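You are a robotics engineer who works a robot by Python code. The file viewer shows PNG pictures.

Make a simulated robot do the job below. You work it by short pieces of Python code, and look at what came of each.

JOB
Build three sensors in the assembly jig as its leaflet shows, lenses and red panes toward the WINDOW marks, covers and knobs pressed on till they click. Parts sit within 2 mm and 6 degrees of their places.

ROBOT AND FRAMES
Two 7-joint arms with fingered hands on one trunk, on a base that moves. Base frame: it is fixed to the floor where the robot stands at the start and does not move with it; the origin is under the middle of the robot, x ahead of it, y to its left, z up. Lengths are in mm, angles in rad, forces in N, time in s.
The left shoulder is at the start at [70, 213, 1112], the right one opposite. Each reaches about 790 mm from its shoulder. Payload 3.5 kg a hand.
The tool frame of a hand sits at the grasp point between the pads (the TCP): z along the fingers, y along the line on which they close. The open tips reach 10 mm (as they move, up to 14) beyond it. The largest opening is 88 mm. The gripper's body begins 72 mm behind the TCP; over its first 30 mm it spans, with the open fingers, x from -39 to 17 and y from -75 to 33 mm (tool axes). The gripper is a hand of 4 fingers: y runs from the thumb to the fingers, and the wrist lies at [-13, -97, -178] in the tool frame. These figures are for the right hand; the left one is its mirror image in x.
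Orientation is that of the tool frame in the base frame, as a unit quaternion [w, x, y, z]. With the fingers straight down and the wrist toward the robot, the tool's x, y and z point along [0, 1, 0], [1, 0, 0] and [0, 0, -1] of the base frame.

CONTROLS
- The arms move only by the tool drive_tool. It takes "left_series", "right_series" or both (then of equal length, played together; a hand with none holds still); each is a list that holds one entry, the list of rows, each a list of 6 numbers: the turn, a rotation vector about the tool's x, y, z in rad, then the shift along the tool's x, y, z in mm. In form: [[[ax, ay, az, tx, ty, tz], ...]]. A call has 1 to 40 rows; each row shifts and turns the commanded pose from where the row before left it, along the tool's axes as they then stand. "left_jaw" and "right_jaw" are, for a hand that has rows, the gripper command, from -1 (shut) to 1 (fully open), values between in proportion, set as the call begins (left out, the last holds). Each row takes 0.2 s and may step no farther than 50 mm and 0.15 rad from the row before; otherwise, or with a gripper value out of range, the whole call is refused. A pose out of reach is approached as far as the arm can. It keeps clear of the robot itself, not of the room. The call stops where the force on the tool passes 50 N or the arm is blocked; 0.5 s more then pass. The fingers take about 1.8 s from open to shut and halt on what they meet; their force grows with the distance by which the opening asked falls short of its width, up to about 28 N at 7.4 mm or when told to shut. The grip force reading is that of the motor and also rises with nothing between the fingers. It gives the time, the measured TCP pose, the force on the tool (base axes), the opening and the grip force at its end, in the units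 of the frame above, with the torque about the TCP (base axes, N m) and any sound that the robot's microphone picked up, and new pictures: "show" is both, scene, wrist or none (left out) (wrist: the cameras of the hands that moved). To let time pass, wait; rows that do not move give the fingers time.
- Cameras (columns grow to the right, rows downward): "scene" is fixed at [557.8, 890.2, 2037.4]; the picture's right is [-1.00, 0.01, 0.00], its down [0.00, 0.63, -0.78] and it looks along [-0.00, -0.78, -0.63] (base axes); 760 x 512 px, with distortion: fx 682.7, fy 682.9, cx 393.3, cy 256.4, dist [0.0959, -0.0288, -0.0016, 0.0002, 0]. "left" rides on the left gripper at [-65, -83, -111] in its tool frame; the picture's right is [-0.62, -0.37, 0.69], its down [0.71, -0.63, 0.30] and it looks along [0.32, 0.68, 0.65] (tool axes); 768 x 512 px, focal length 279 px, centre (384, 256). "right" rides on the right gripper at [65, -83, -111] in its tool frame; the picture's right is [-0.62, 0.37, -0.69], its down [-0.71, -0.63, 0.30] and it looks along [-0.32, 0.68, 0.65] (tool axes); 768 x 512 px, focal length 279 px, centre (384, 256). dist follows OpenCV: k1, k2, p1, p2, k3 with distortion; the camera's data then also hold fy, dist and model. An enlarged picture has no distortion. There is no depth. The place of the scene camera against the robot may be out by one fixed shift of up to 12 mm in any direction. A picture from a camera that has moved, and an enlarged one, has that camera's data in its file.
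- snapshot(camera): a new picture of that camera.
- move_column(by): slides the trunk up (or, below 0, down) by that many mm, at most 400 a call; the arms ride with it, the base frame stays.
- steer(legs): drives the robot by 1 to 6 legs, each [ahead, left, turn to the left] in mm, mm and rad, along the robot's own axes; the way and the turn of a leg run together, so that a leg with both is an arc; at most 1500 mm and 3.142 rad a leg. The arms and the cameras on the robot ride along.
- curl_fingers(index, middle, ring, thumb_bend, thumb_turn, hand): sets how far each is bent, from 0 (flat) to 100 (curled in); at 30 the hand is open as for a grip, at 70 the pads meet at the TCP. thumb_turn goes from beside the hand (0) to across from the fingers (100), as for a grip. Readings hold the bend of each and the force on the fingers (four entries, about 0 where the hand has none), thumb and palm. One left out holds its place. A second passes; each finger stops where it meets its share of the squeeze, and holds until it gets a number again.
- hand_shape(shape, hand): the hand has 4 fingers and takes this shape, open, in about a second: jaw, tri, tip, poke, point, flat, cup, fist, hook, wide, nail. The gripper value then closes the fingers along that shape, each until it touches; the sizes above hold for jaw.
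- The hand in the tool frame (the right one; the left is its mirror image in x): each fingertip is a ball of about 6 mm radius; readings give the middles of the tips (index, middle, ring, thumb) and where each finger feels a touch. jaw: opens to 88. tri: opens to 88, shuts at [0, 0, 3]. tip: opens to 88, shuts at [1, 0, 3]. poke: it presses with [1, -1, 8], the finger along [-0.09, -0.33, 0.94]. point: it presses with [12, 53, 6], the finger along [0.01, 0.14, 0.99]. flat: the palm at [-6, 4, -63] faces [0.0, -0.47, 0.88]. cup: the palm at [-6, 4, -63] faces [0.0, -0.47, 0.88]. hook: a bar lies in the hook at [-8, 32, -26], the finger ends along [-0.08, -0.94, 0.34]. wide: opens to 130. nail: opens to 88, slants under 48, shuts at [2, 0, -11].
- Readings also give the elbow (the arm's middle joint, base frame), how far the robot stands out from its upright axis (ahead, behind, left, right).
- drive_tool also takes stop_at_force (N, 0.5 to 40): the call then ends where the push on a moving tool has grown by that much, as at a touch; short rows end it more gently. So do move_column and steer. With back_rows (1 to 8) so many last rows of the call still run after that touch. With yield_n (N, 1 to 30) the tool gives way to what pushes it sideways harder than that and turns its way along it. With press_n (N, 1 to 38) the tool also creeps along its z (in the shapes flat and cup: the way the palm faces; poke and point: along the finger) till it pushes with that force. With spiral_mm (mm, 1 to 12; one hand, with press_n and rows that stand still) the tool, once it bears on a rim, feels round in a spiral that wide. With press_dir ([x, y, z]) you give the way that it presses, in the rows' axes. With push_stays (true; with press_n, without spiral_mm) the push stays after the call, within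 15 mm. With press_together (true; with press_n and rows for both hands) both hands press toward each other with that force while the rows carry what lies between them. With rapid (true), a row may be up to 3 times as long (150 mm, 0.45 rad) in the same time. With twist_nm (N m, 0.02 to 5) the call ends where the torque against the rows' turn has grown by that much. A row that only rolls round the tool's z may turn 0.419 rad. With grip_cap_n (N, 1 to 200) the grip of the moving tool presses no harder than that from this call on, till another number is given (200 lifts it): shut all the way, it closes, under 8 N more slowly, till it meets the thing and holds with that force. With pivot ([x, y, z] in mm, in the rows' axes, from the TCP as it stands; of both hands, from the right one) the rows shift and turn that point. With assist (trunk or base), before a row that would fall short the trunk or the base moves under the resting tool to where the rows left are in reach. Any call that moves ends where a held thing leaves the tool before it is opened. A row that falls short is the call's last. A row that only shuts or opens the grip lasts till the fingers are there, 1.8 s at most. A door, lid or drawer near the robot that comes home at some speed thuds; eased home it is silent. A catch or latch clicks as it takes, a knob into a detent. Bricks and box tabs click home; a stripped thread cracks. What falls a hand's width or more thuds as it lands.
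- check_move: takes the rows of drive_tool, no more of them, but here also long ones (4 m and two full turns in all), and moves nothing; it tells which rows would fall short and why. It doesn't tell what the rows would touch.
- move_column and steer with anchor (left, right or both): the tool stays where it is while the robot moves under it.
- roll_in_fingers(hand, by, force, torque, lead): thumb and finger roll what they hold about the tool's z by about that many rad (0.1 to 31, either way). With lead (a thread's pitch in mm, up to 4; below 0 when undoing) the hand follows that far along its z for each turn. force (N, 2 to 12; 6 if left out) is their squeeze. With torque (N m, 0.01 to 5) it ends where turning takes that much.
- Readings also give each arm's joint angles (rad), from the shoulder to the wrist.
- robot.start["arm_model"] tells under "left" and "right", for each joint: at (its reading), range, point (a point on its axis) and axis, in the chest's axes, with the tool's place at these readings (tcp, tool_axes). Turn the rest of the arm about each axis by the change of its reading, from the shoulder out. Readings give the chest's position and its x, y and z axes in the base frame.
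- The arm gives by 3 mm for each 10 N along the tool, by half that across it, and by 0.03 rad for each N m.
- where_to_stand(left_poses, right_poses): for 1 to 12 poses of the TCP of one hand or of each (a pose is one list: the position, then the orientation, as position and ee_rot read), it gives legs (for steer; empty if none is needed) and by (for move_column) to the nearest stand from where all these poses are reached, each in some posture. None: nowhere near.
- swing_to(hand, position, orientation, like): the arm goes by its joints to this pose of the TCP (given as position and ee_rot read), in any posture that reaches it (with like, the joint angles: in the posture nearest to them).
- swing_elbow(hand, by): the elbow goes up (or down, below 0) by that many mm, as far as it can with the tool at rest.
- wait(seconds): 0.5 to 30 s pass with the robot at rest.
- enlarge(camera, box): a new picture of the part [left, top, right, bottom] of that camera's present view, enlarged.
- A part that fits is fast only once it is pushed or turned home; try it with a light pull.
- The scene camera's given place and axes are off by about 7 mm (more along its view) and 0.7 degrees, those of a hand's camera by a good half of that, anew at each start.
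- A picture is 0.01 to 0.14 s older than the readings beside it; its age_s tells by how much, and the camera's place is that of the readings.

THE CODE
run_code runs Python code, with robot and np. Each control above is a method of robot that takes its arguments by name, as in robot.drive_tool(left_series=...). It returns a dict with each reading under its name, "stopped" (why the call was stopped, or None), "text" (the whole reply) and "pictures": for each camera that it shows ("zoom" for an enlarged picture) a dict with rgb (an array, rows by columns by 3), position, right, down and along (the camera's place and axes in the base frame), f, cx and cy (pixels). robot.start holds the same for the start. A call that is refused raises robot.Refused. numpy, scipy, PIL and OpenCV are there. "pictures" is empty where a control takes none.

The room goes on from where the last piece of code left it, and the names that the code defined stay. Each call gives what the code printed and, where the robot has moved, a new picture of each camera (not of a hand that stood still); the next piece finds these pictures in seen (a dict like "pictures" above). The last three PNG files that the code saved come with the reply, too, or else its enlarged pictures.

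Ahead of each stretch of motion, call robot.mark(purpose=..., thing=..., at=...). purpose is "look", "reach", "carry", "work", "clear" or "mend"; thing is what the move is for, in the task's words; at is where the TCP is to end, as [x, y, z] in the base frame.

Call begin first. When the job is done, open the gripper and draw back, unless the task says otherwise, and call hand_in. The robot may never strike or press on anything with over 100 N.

Request:
begin()

```text
The code runs in /workdir/runs/start0.
time_s: 0.0
left_position: [510.5, -80.8, 1107.8]
left_ee_rot: [-0.001, 0.707, 0.707, 0.001]
left_wrist_force: [-0.2, 0.0, 0.1]
left_ft_torque: [0.0, 0.02, 0.02]
left_finger_gap: 87.9
left_grip_force: 0.1
left_shape: jaw
left_bend: [30.0, 30.0, 30.0, 30.0, 97.0]
left_finger forces: [0.0, 0.1, 0.0, 0.0, 0.1, 0.1]
left_fingertips: [[-4.9, 49.2, 1.8], [8.6, 49.9, 2.8], [22.8, 50.0, 0.2], [0.3, -50.5, 1.3]]
left_joint angles: [2.594, -0.215, 1.002, 1.361, 0.997, -0.487, 0.044]
left_elbow: [229.8, 126.8, 1346.3]
right_position: [214.5, -643.8, 1053.6]
right_ee_rot: [-0.001, 0.707, 0.707, -0.001]
right_wrist_force: [-0.3, -1.1, 1.3]
right_ft_torque: [-0.03, 0.01, -0.02]
right_finger_gap: 87.5
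right_grip_force: 0.0
right_shape: jaw
right_bend: [30.0, 30.0, 30.0, 30.0, 97.0]
right_finger forces: [0.0, 0.0, 0.0, 0.1, 0.0, 0.0]
right_fingertips: [[4.6, 48.8, 1.4], [-8.7, 50.5, 2.1], [-23.0, 50.3, 0.0], [-0.3, -50.1, 1.2]]
right_joint angles: [2.96, 0.682, -1.763, 1.342, -1.382, -0.611, -0.572]
right_elbow: [99.8, -419.8, 1318.8]
trunk travel left (down, up): [-675.0, 165.0]
robot x, y, heading: [-1.3, 1.7, 0.001]
stands out: [574.0, 265.0, 273.0, 705.0]
chest position: [2.2, -3.2, 1111.5]
chest axes: [[1.0, 0.0, -0.0018], [0.0, 1.0, 0.0026], [0.0018, -0.0026, 1.0]]
at 0 s; pictures: scene, right, left
```

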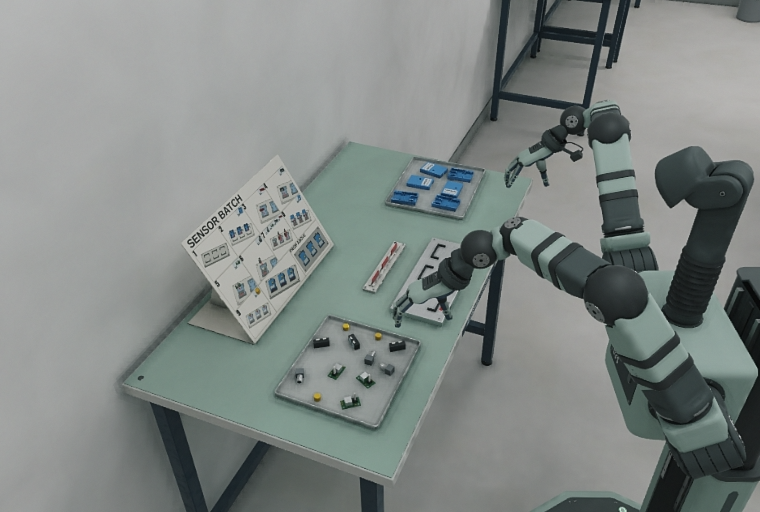

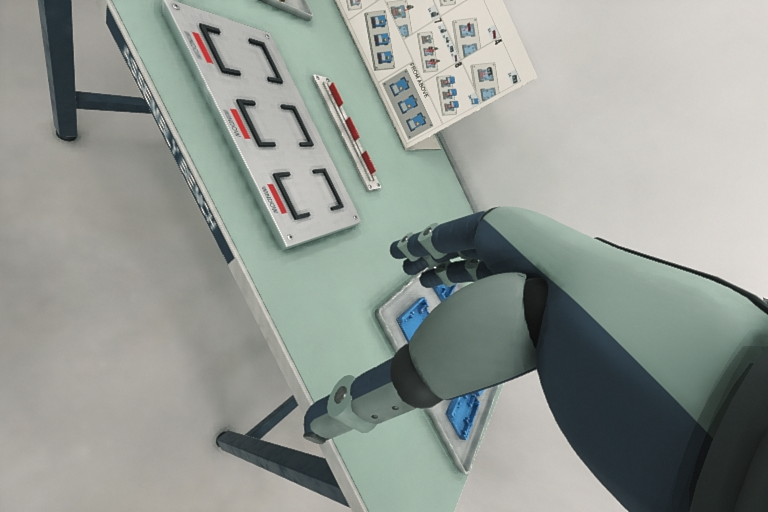

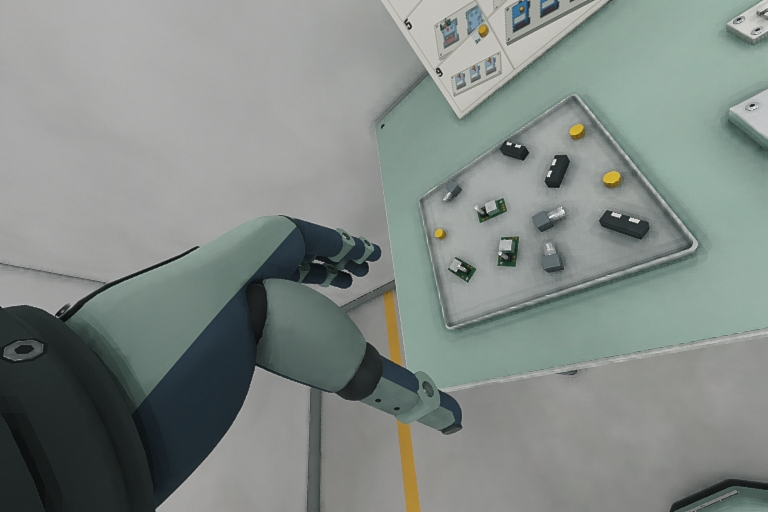

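```python
import os
print(os.getcwd())
print(robot.start.keys())
print(robot.start['arm_model'])
for k,v in robot.start['pictures'].items():
    print(k,{a:b for a,b in v.items() if a!='rgb'})
r=robot.enlarge(camera='scene',box=[175,145,345,350])
print(r['text'])
print({a:b for a,b in r['pictures']['zoom'].items() if a!='rgb'}, r['pictures']['zoom']['rgb'].shape)
r2=robot.enlarge(camera='right',box=[335,0,545,155])
r3=robot.enlarge(camera='left',box=[380,0,620,125])
```

```text
/workdir/runs/start0
dict_keys(['stopped', 'text', 'time_s', 'left_position', 'left_ee_rot', 'left_wrist_force', 'left_ft_torque', 'left_finger_gap', 'left_grip_force', 'left_shape', 'left_bend', 'left_finger forces', 'left_fingertips', 'left_joint angles', 'left_elbow', 'right_position', 'right_ee_rot', 'right_wrist_force', 'right_ft_torque', 'right_finger_gap', 'right_grip_force', 'right_shape', 'right_bend', 'right_finger forces', 'right_fingertips', 'right_joint angles', 'right_elbow', 'trunk travel left (down, up)', 'robot x, y, heading', 'stands out', 'chest position', 'chest axes', 'pictures', 'arm_model'])
{'left': {'at': [2.59356, -0.21433, 1.00269, 1.36153, 0.99588, -0.48747, 0.04363], 'range': [[-1.15192, 2.96706], [-0.40143, 2.56563], [-2.56563, 2.56563], [0.03491, 2.51327], [-1.46608, 1.46608], [-2.00713, 2.00713], [-3.00197, 3.00197]], 'point': [[68.0, 148.3, -0.1], [68.0, 215.7, -0.3], [112.9, 197.1, 73.7], [228.3, 129.7, 233.8], [343.3, -59.7, 205.2], [408.9, -61.3, 174.7], [442.1, -61.5, 130.9]], 'axis': [[0.0, -1.0, 0.0026], [-0.8545, 0.0013, 0.5194], [-0.5076, 0.2106, -0.8355], [0.7797, 0.5249, -0.3414], [0.4204, -0.0347, 0.9067], [-0.0345, -0.9992, -0.0223], [-0.6042, 0.0031, 0.7968]], 'slides': [False, False, False, False, False, False, False], 'tcp': [506.3, -74.6, -2.8], 'tool_axes':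 [[-0.0002, 1.0, -0.0041], [1.0, 0.0002, 0.003], [0.003, -0.0041, -1.0]]}, 'right': {'at': [2.95938, 0.6833, -1.76243, 1.34216, -1.38282, -0.61017, -0.57194], 'range': [[-1.15192, 2.96706], [-0.40143, 2.56563], [-2.56563, 2.56563], [0.03491, 2.51327], [-1.46608, 1.46608], [-2.00713, 2.00713], [-3.00197, 3.00197]], 'point': [[68.0, -142.5, 0.7], [68.0, -210.0, 0.8], [80.3, -265.8, 68.5], [100.4, -417.8, 209.9], [48.8, -626.8, 149.7], [112.4, -649.3, 123.6], [145.6, -649.5, 79.8]], 'axis': [[0.0, -1.0, 0.0026], [0.9838, -0.0005, -0.1795], [0.1392, -0.6293, 0.7646], [0.9442, -0.1484, -0.2941], [-0.2032, 0.4401, -0.8746], [-0.4312, -0.8422, -0.3237], [0.604, -0.0029, -0.797]], 'slides': [False, False, False, False, False, False, False], 'tcp': [209.7, -637.4, -54.0], 'tool_axes': [[-0.0003, 1.0, -0.0039], [1.0, 0.0003, 0.0027], [0.0027, -0.0039, -1.0]]}}
scene {'position': array([ 557.8,  890.2, 2037.4]), 'right': array([-1.    ,  0.0059,  0.    ]), 'down': array([ 0.0037,  0.6271, -0.7789]), 'along': array([-0.0046, -0.7789, -0.6271]), 'f': 682.7, 'cx': 393.3, 'cy': 256.4, 'fy': 682.9, 'dist': array([ 0.0959, -0.0288, -0.0016,  0.0002,  0.    ]), 'model': 'radial', 'age_s': 0.05}
right {'position': array([ 130.6, -577.8, 1165.3]), 'right': array([ 0.369 , -0.62  ,  0.6924]), 'down': array([-0.6294, -0.7148, -0.3047]), 'along': array([ 0.6838, -0.3234, -0.654 ]), 'f': 279.0, 'cx': 384.0, 'cy': 256.0, 'age_s': 0.024}
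left {'position': array([ 426.6, -146.3, 1218.3]), 'right': array([-0.3679, -0.6189, -0.6939]), 'down': array([-0.631 ,  0.7143, -0.3027]), 'along': array([ 0.683 ,  0.3265, -0.6534]), 'f': 279.0, 'cx': 384.0, 'cy': 256.0, 'age_s': 0.032}
2.50 times; it has an f, cx and cy of its own
{'position': array([ 557.8,  890.2, 2037.4]), 'right': array([-1.    ,  0.0059,  0.    ]), 'down': array([ 0.0037,  0.6271, -0.7789]), 'along': array([-0.0046, -0.7789, -0.6271]), 'f': 1706.6, 'cx': 710.5, 'cy': 277.2, 'age_s': 0.05} (511, 760, 3)
at 0 s; pictures: 002_zoom.png, 003_zoom.png, 004_zoom.png
```

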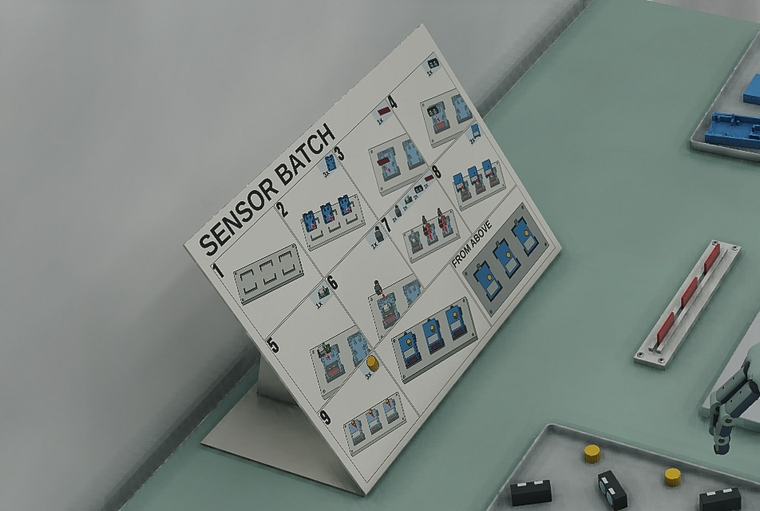

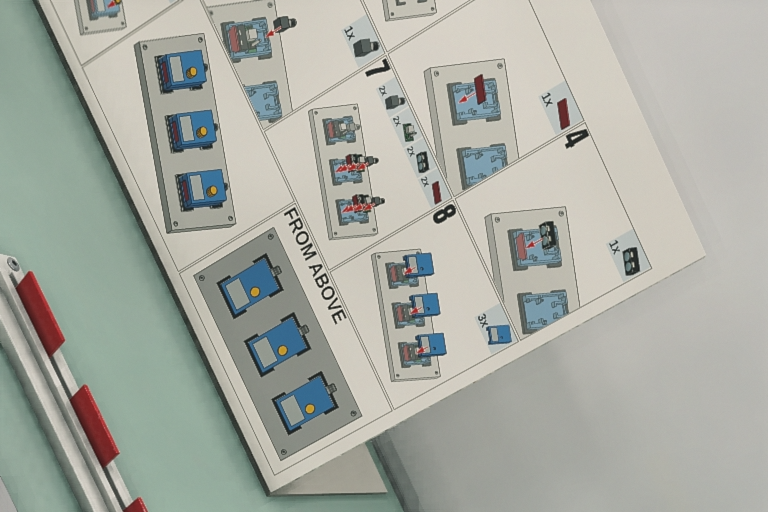

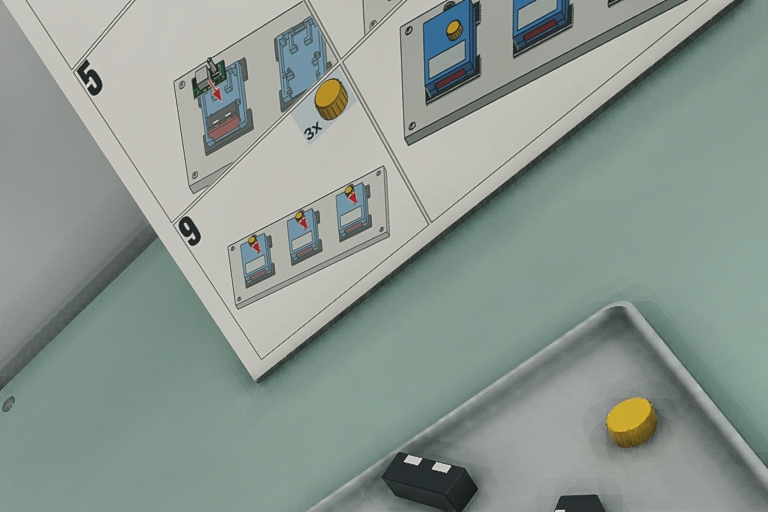

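```python
import cv2
from PIL import Image
def save(name,rgb): Image.fromarray(np.ascontiguousarray(rgb).astype(np.uint8)).save(name)
def zoom(cam,box): return robot.enlarge(camera=cam,box=[int(b) for b in box])['pictures']['zoom']
def ray(p,u,v):
    if 'dist' in p and p['dist'] is not None:
        K=np.array([[p['f'],0,p['cx']],[0,p.get('fy',p['f']),p['cy']],[0,0,1]])
        x,y=cv2.undistortPoints(np.array([[[u,v]]],float),K,np.array(p['dist']))[0,0]
    else:
        x=(u-p['cx'])/p['f'];y=(v-p['cy'])/p['f']
    d=np.array(p['along'])+x*np.array(p['right'])+y*np.array(p['down'])
    return np.array(p['position'],float),d/np.linalg.norm(d)
def onz(p,u,v,z):
    o,d=ray(p,u,v); return o+d*(z-o[2])/d[2]
def proj(p,X):
    X=np.asarray(X,float); d=X-np.array(p['position'])
    z=d@np.array(p['along']); x=d@np.array(p['right'])/z; y=d@np.array(p['down'])/z
    if 'dist' in p and p['dist'] is not None:
        k1,k2,p1,p2,k3=p['dist']; r2=x*x+y*y; s=1+k1*r2+k2*r2*r2+k3*r2**3
        x,y=x*s+2*p1*x*y+p2*(r2+2*x*x), y*s+p1*(r2+2*y*y)+2*p2*x*y
    return np.stack([p['cx']+p['f']*x,p['cy']+p.get('fy',p['f'])*y],-1)
def tri(*obs):
    A=np.zeros((3,3));b=np.zeros(3);rs=[]
    for p,u,v in obs:
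        o,d=ray(p,u,v);M=np.eye(3)-np.outer(d,d);A+=M;b+=M@o;rs.append((o,M))
    X=np.linalg.solve(A,b)
    return X,[round(float(np.linalg.norm(M@(X-o))),2) for o,M in rs]
S0=robot.start['pictures']['scene'];L0=robot.start['pictures']['left'];R0=robot.start['pictures']['right']
def mosaic(cam,box,mag=6):
    # tiles at 6x, all in the same pinhole
    base=robot.snapshot(camera=cam)['pictures'][cam]
    H,W=base['rgb'].shape[:2]
    tw,th=W/mag,H/mag
    f=base['f']*mag
    l,t,r,b=box
    out=np.zeros((int((b-t)*mag),int((r-l)*mag),3),np.uint8)
    P=dict(position=base['position'],right=base['right'],down=base['down'],along=base['along'],f=f,cx=(base['cx']-l)*mag,cy=(base['cy']-t)*mag)
    xs=np.linspace(l,max(l,r-tw),max(1,int(np.ceil((r-l)/(tw*0.85)))))
    ys=np.linspace(t,max(t,b-th),max(1,int(np.ceil((b-t)/(th*0.85)))))
    for y in ys:
        for x in xs:
            z=zoom(cam,[max(0,x),max(0,y),min(W,x+tw),min(H,y+th)])
            s=f/z['f']
            M=np.array([[s,0,P['cx']-s*z['cx']+(s-1)*.5],[0,s,P['cy']-s*z['cy']+(s-1)*.5]])
            w=cv2.warpAffine(z['rgb'],M,(out.shape[1],out.shape[0]),flags=cv2.INTER_CUBIC)
            m=cv2.warpAffine(np.ones(z['rgb'].shape[:2],np.uint8)*255,M,(out.shape[1],out.shape[0]))>254
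            out[m]=w[m]
    P['rgb']=out
    return P
MS=mosaic('scene',[170,140,345,355])
save('ms.png',MS['rgb'])
MR=mosaic('right',[330,0,545,160])
save('mr.png',MR['rgb'])
print(MS['rgb'].shape,MR['rgb'].shape)
```

```text
(1290, 1050, 3) (960, 1290, 3)
at 0 s; pictures: ms.png, mr.png
```

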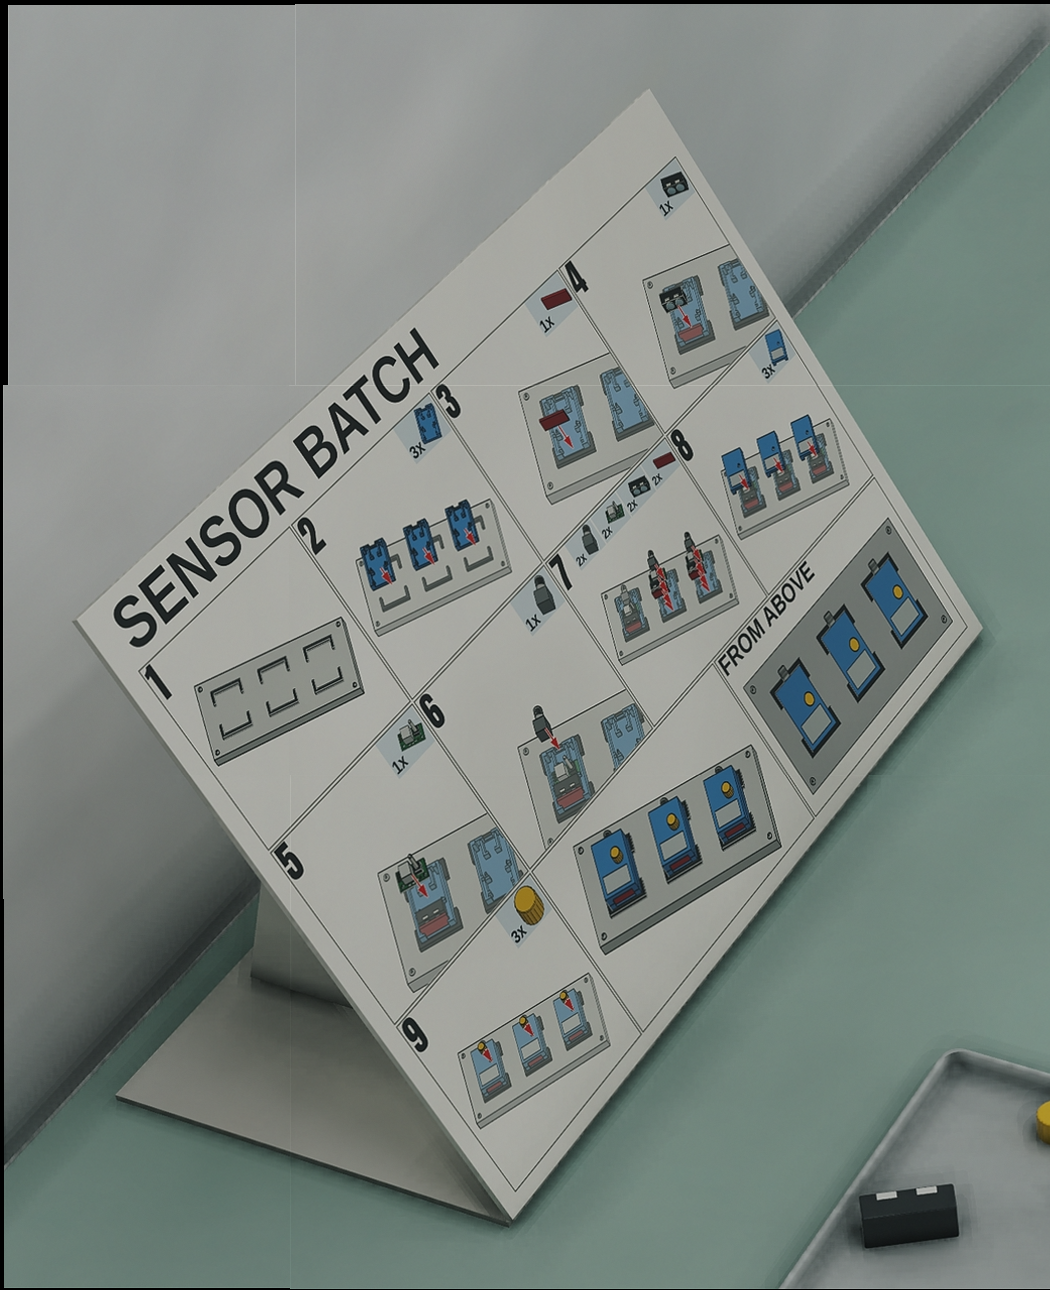

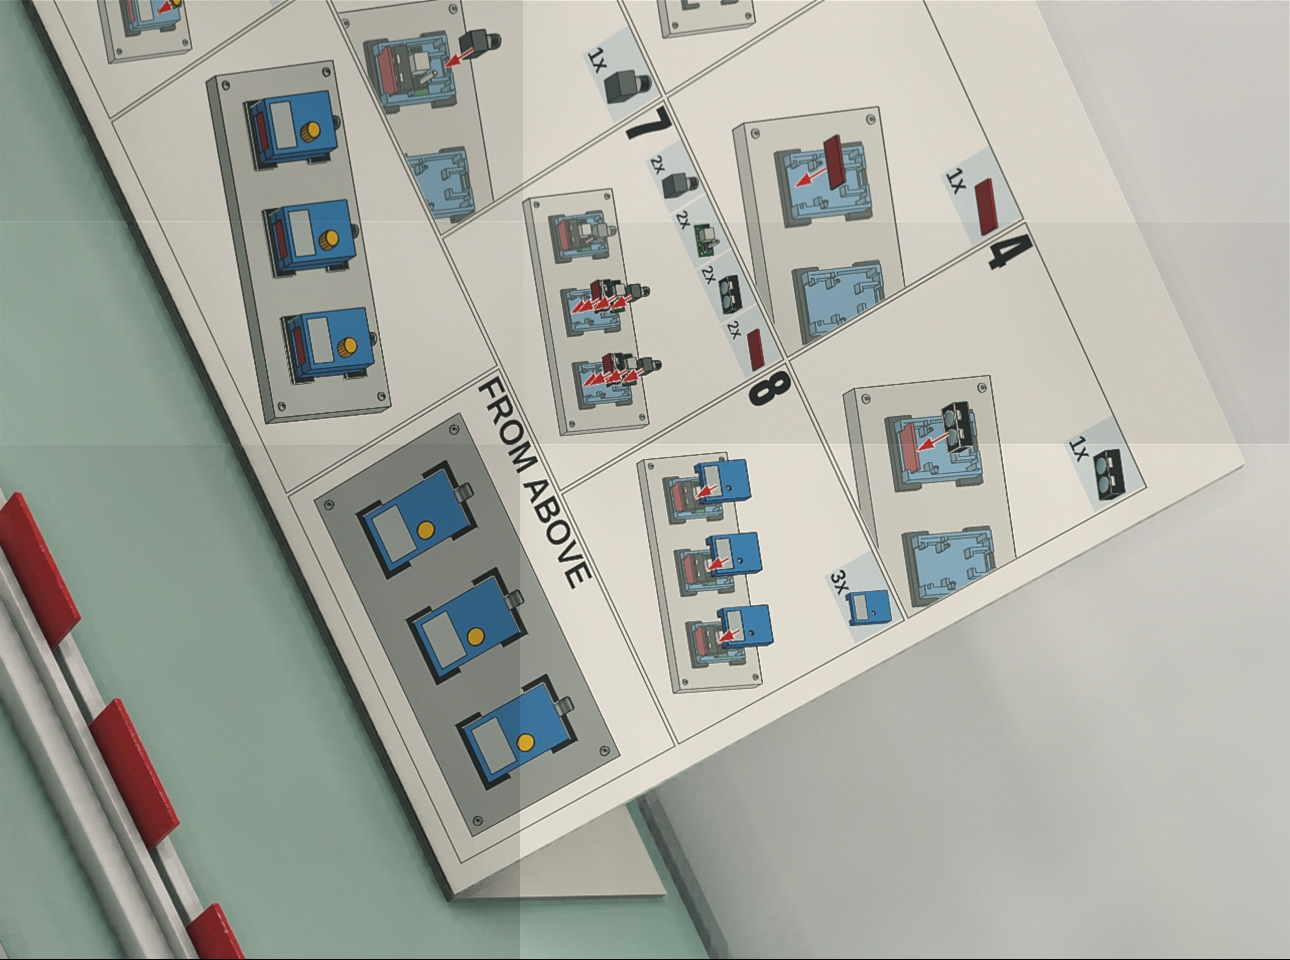

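```python
src=np.float32([[76,622],[649,89],[982,629],[513,1220]])
Hh=cv2.getPerspectiveTransform(src,np.float32([[0,0],[1800,0],[1800,1300],[0,1300]]))
lf=cv2.warpPerspective(MS['rgb'],Hh,(1800,1300),flags=cv2.INTER_CUBIC)
save('leaf.png',np.clip(lf*1.4,0,255))
ML=mosaic('left',[410,85,710,335])
save('ml.png',ML['rgb'])
MB=mosaic('scene',[378,148,495,225])
save('mb.png',MB['rgb'])
```

```text
at 0 s; pictures: leaf.png, ml.png, mb.png
```

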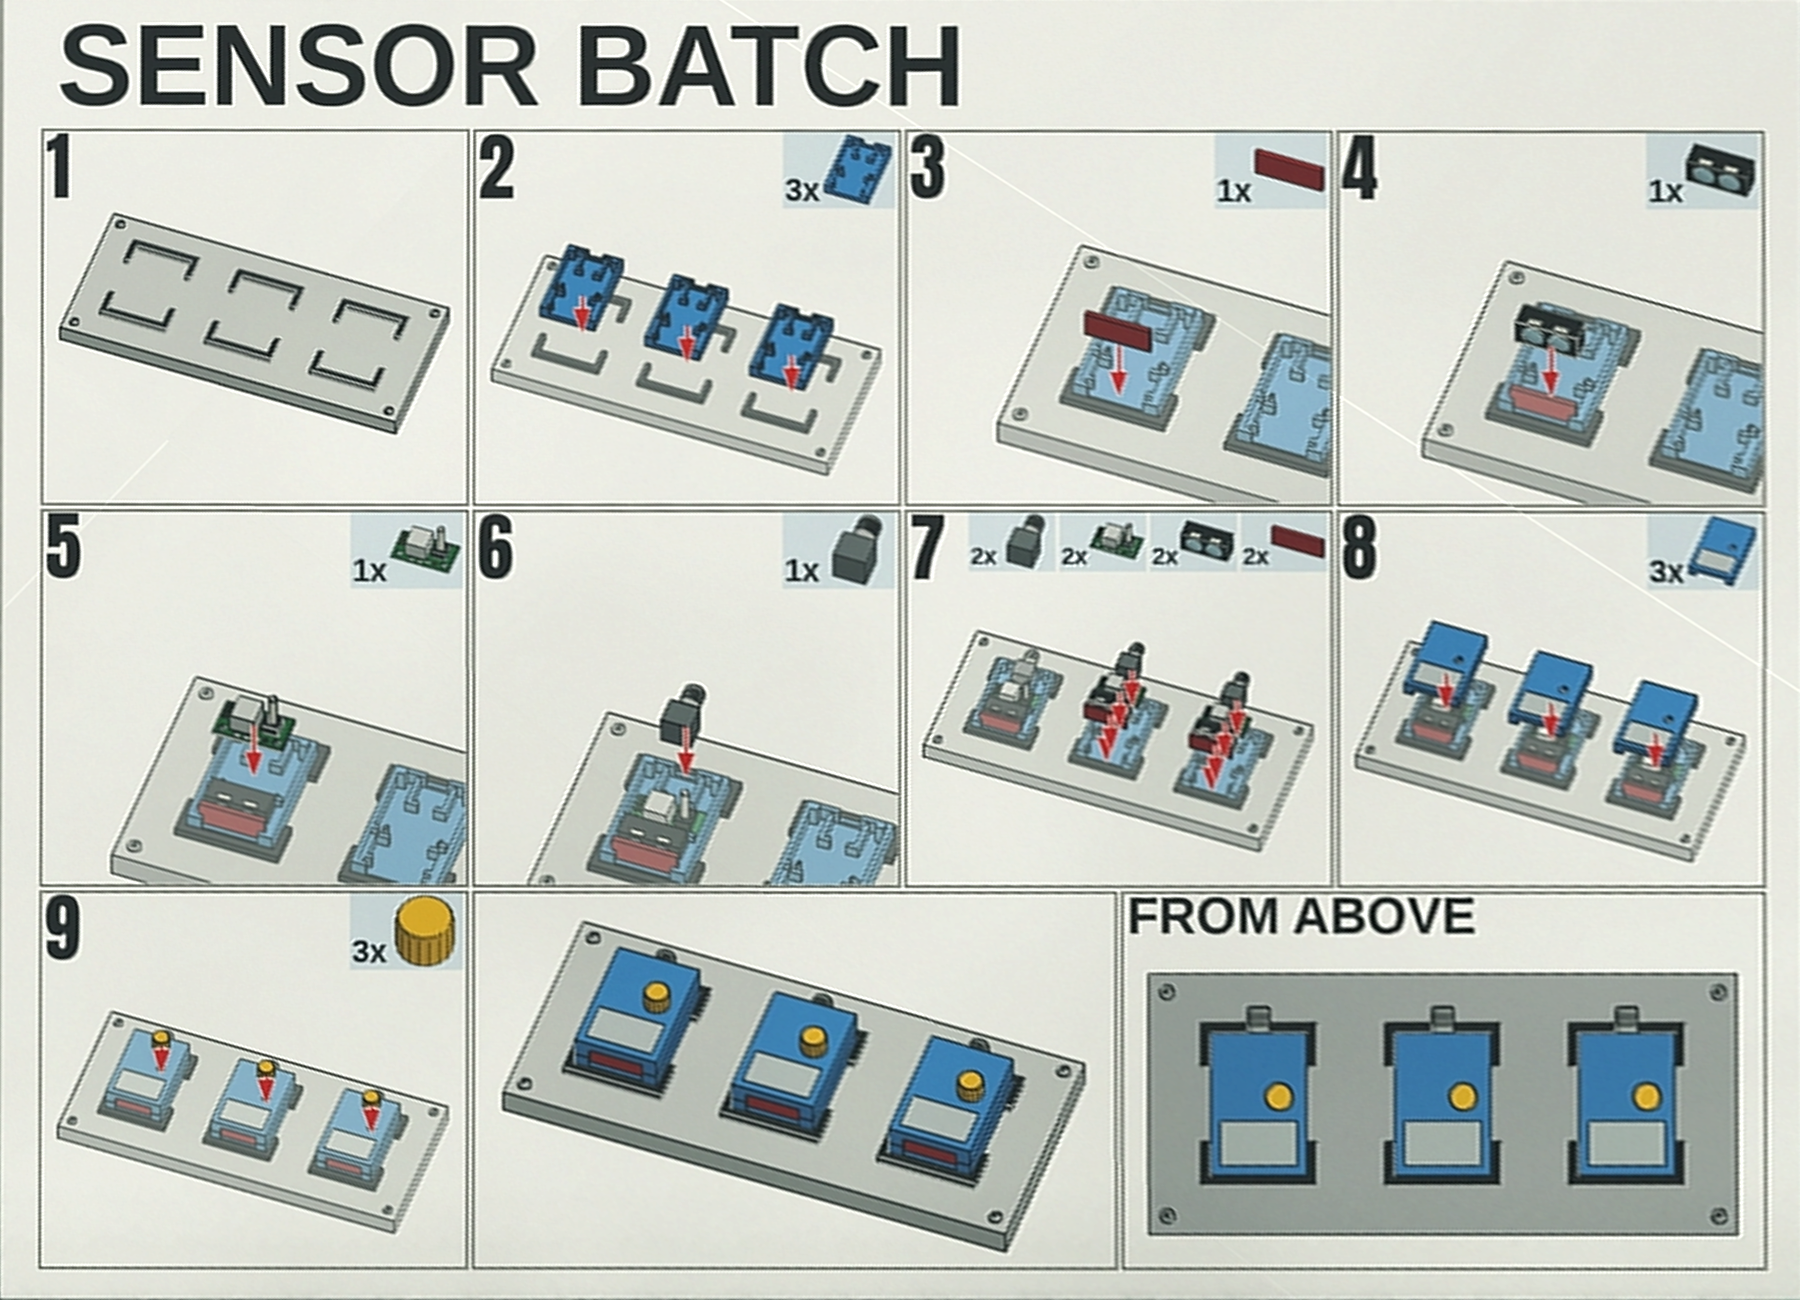

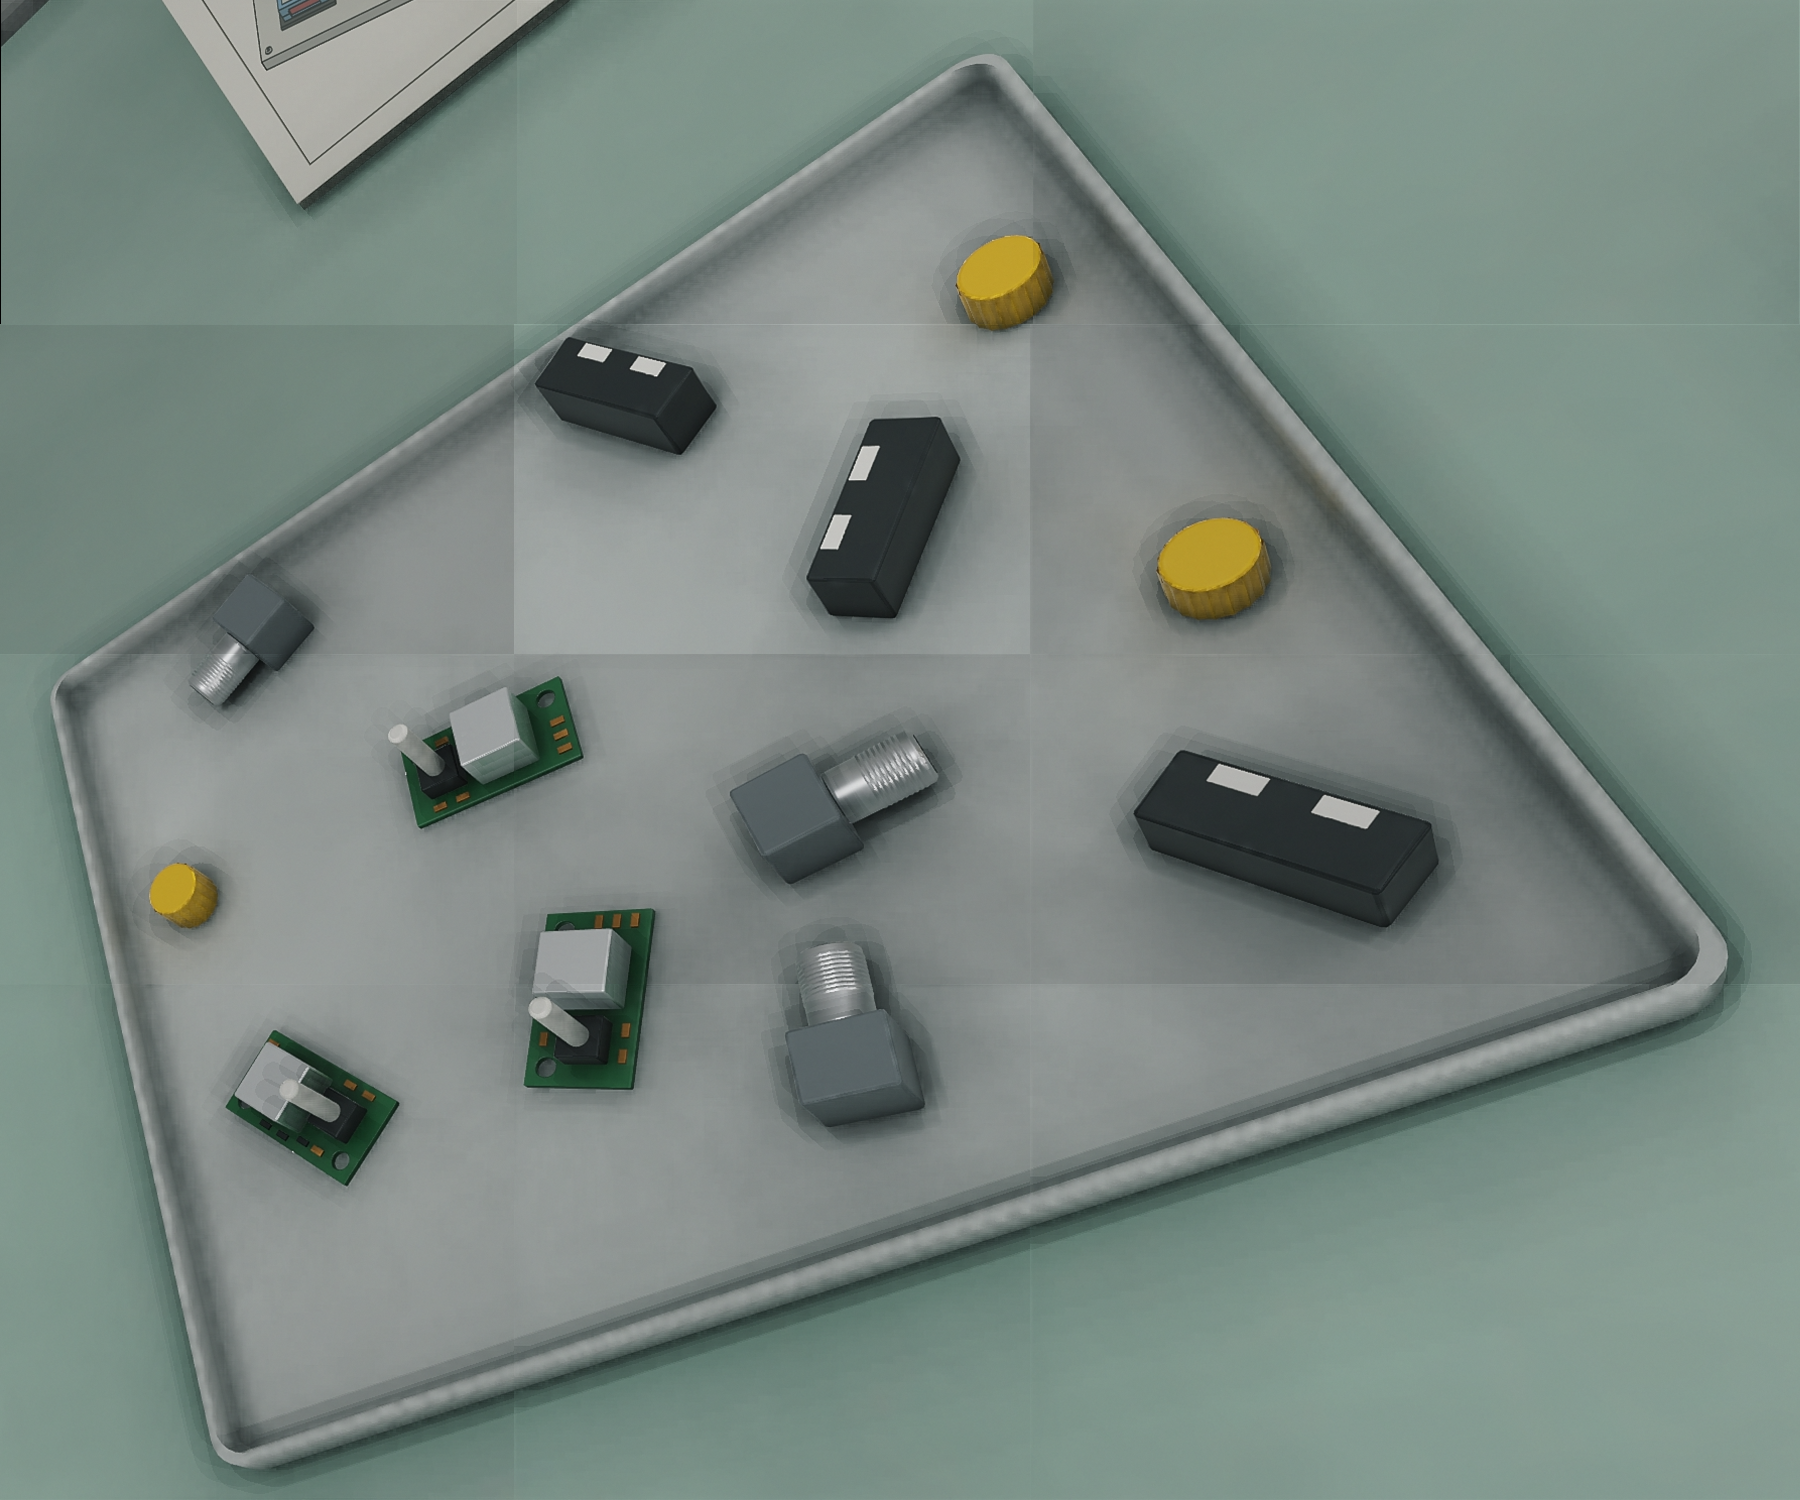

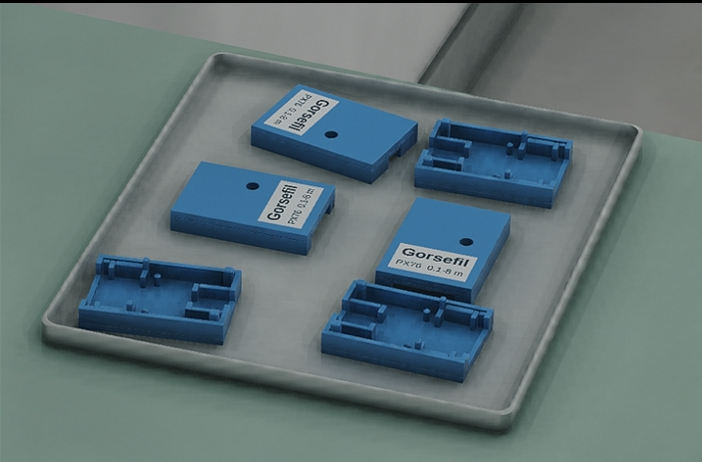

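```python
MJ=mosaic('right',[150,0,395,260])
save('mj.png',MJ['rgb'])
MT=mosaic('scene',[265,230,470,440])
save('mt.png',MT['rgb'])
MB2=mosaic('right',[365,265,510,480])
save('mb2.png',MB2['rgb'])
```

```text
at 0 s; pictures: mj.png, mt.png, mb2.png
```

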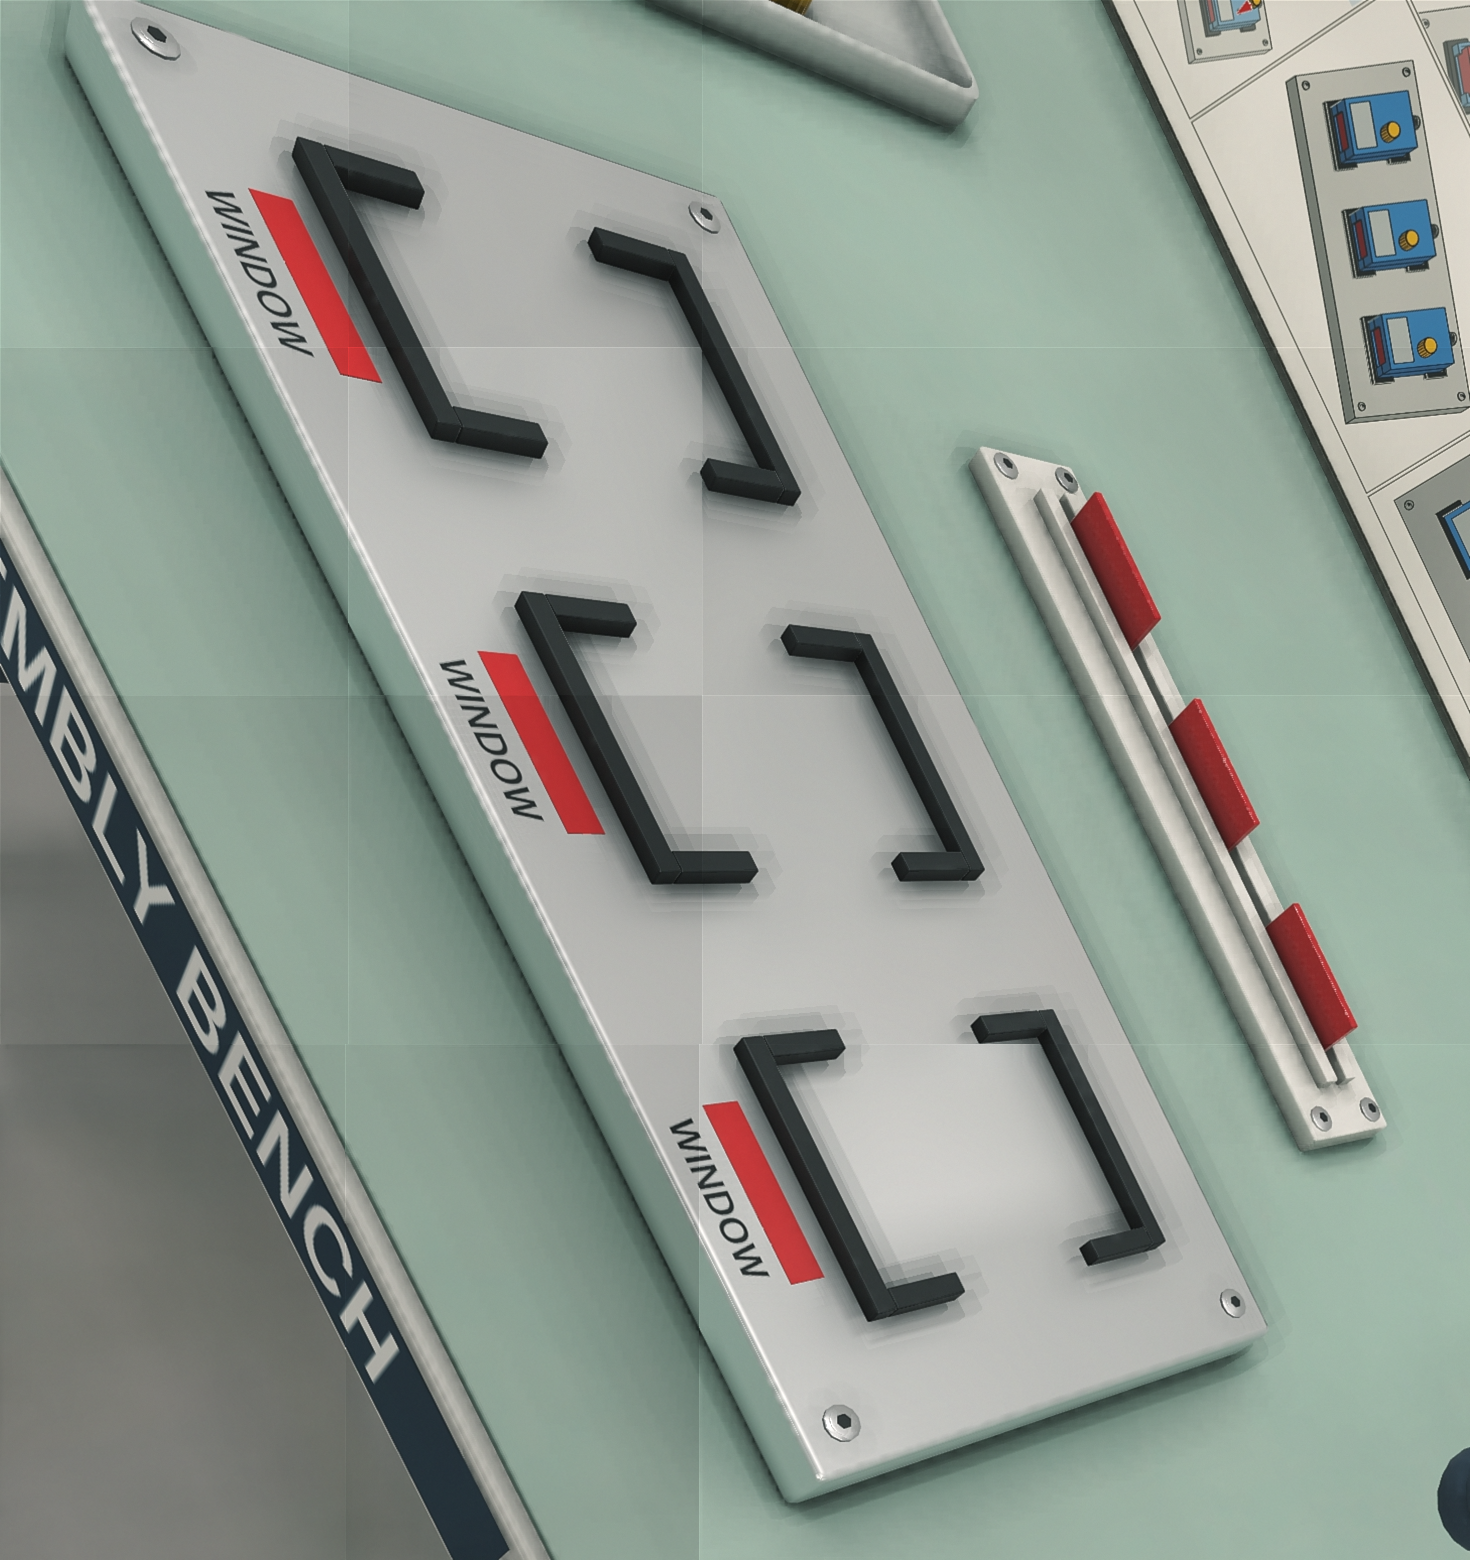

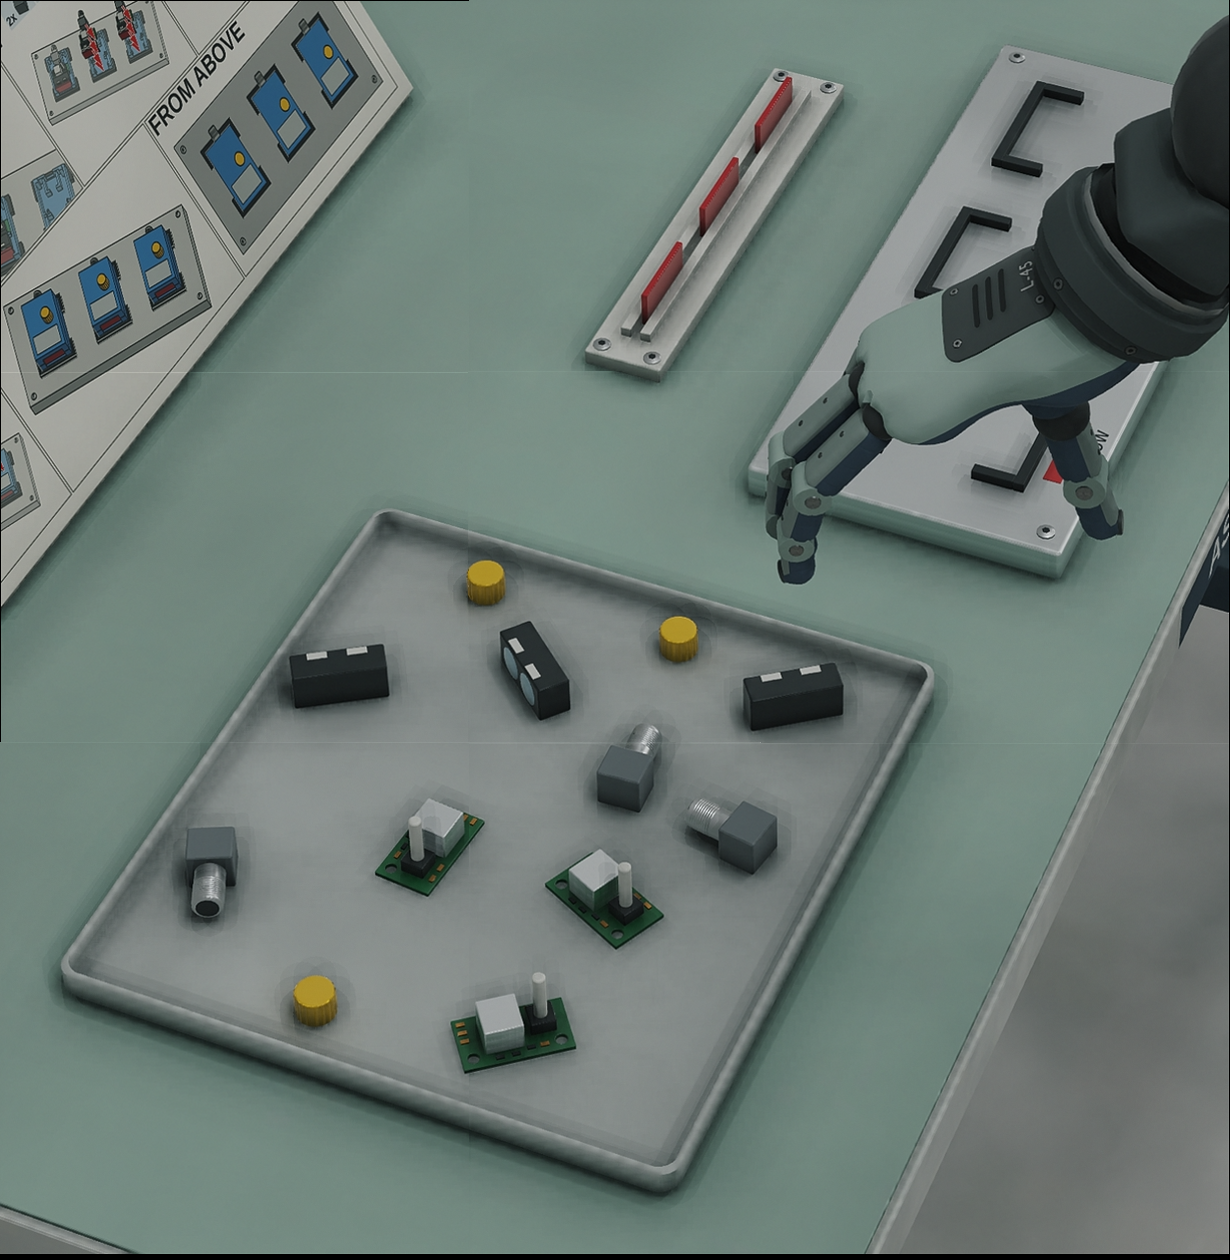

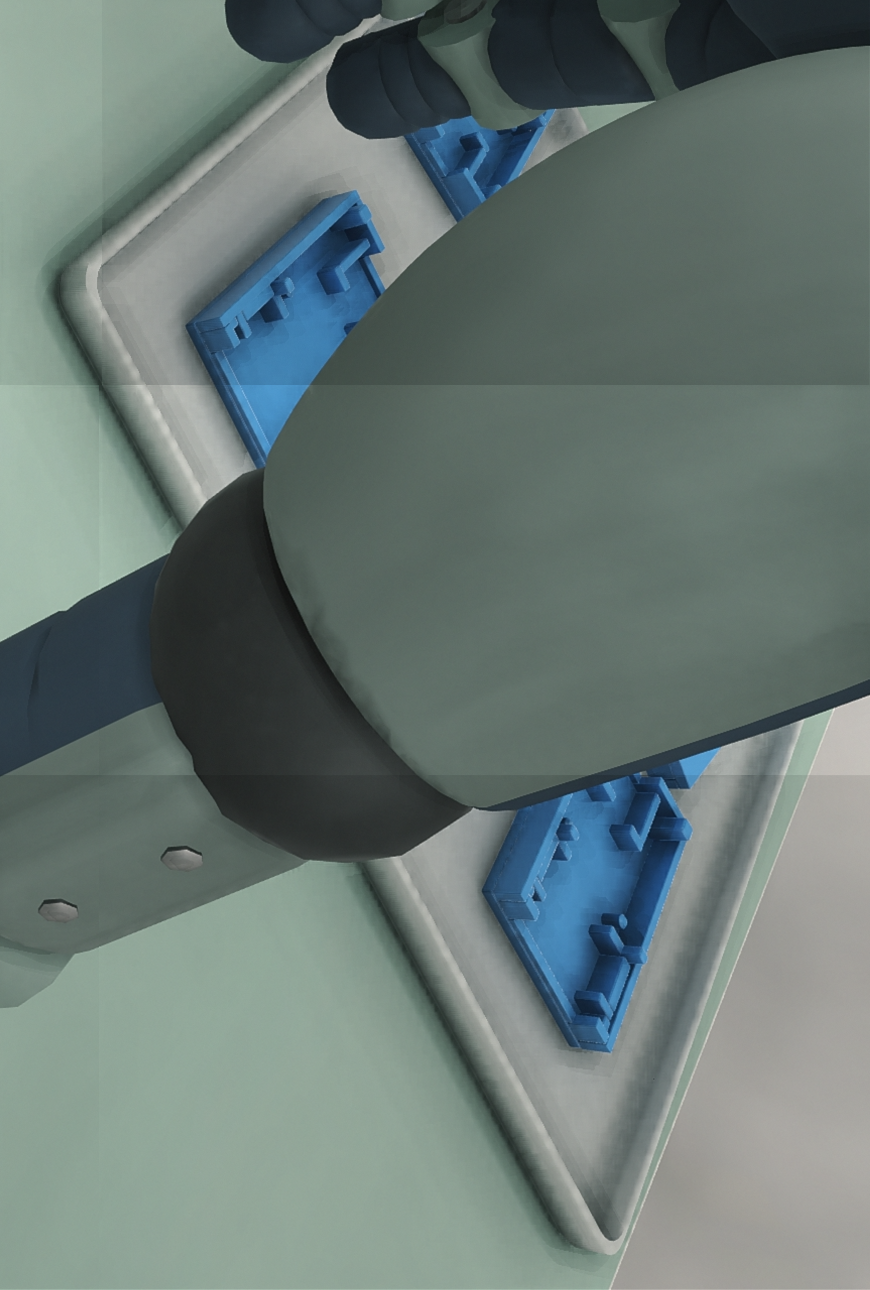

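```python
ML2=mosaic('left',[640,0,768,150])
save('ml2.png',ML2['rgb'])
for n,a,b in [('jigLF',(156,38),(1046,531)),('jigRB',(1232,1302),(1016,57)),('rLF',(1006,465),(651,357)),('rLB',(1066,479),(602,344)),('rRF',(1321,1118),(828,87)),('rRB',(1371,1108),(781,75))]:
    print(n,tri((MJ,*a),(MT,*b)))
for n,a,b in [('k1',(999,267),(486,572)),('k2',(1210,553),(678,629)),('k3',(173,889),(315,990)),('sh1',(398,733),(415,820)),('sh2',(540,1006),(625,867)),('sh3',(289,1088),(539,977))]:
    print(n,tri((ML,*a),(MT,*b)))
```

```text
jigLF (array([ 442.35264069, -321.45346374,  870.5728516 ]), [6.05, 6.05])
jigRB (array([ 436.6471269 , -641.33307883,  872.72067939]), [7.0, 7.0])
rLF (array([ 604.77216396, -439.89218778,  863.13316285]), [6.21, 6.21])
rLB (array([ 626.14469692, -448.86738823,  863.11767604]), [6.37, 6.37])
rRF (array([ 524.64874969, -629.086859  ,  864.92916408]), [6.88, 6.88])
rRB (array([ 546.46018137, -638.12802798,  865.37587872]), [6.98, 6.98])
k1 (array([ 666.42200527, -287.76262992,  880.20022411]), [3.3, 3.3])
k2 (array([ 590.37777057, -257.19517234,  878.88304963]), [4.36, 4.36])
k3 (array([719.47293487, -79.01550358, 874.89597464]), [3.89, 3.89])
sh1 (array([ 686.37264756, -145.54669008,  891.86947606]), [3.98, 3.98])
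sh2 (array([ 609.04394158, -123.07037149,  890.91877029]), [4.96, 4.96])
sh3 (array([638.58034239, -71.85275618, 890.29884527]), [4.73, 4.73])
at 0 s; pictures: ml2.png
```

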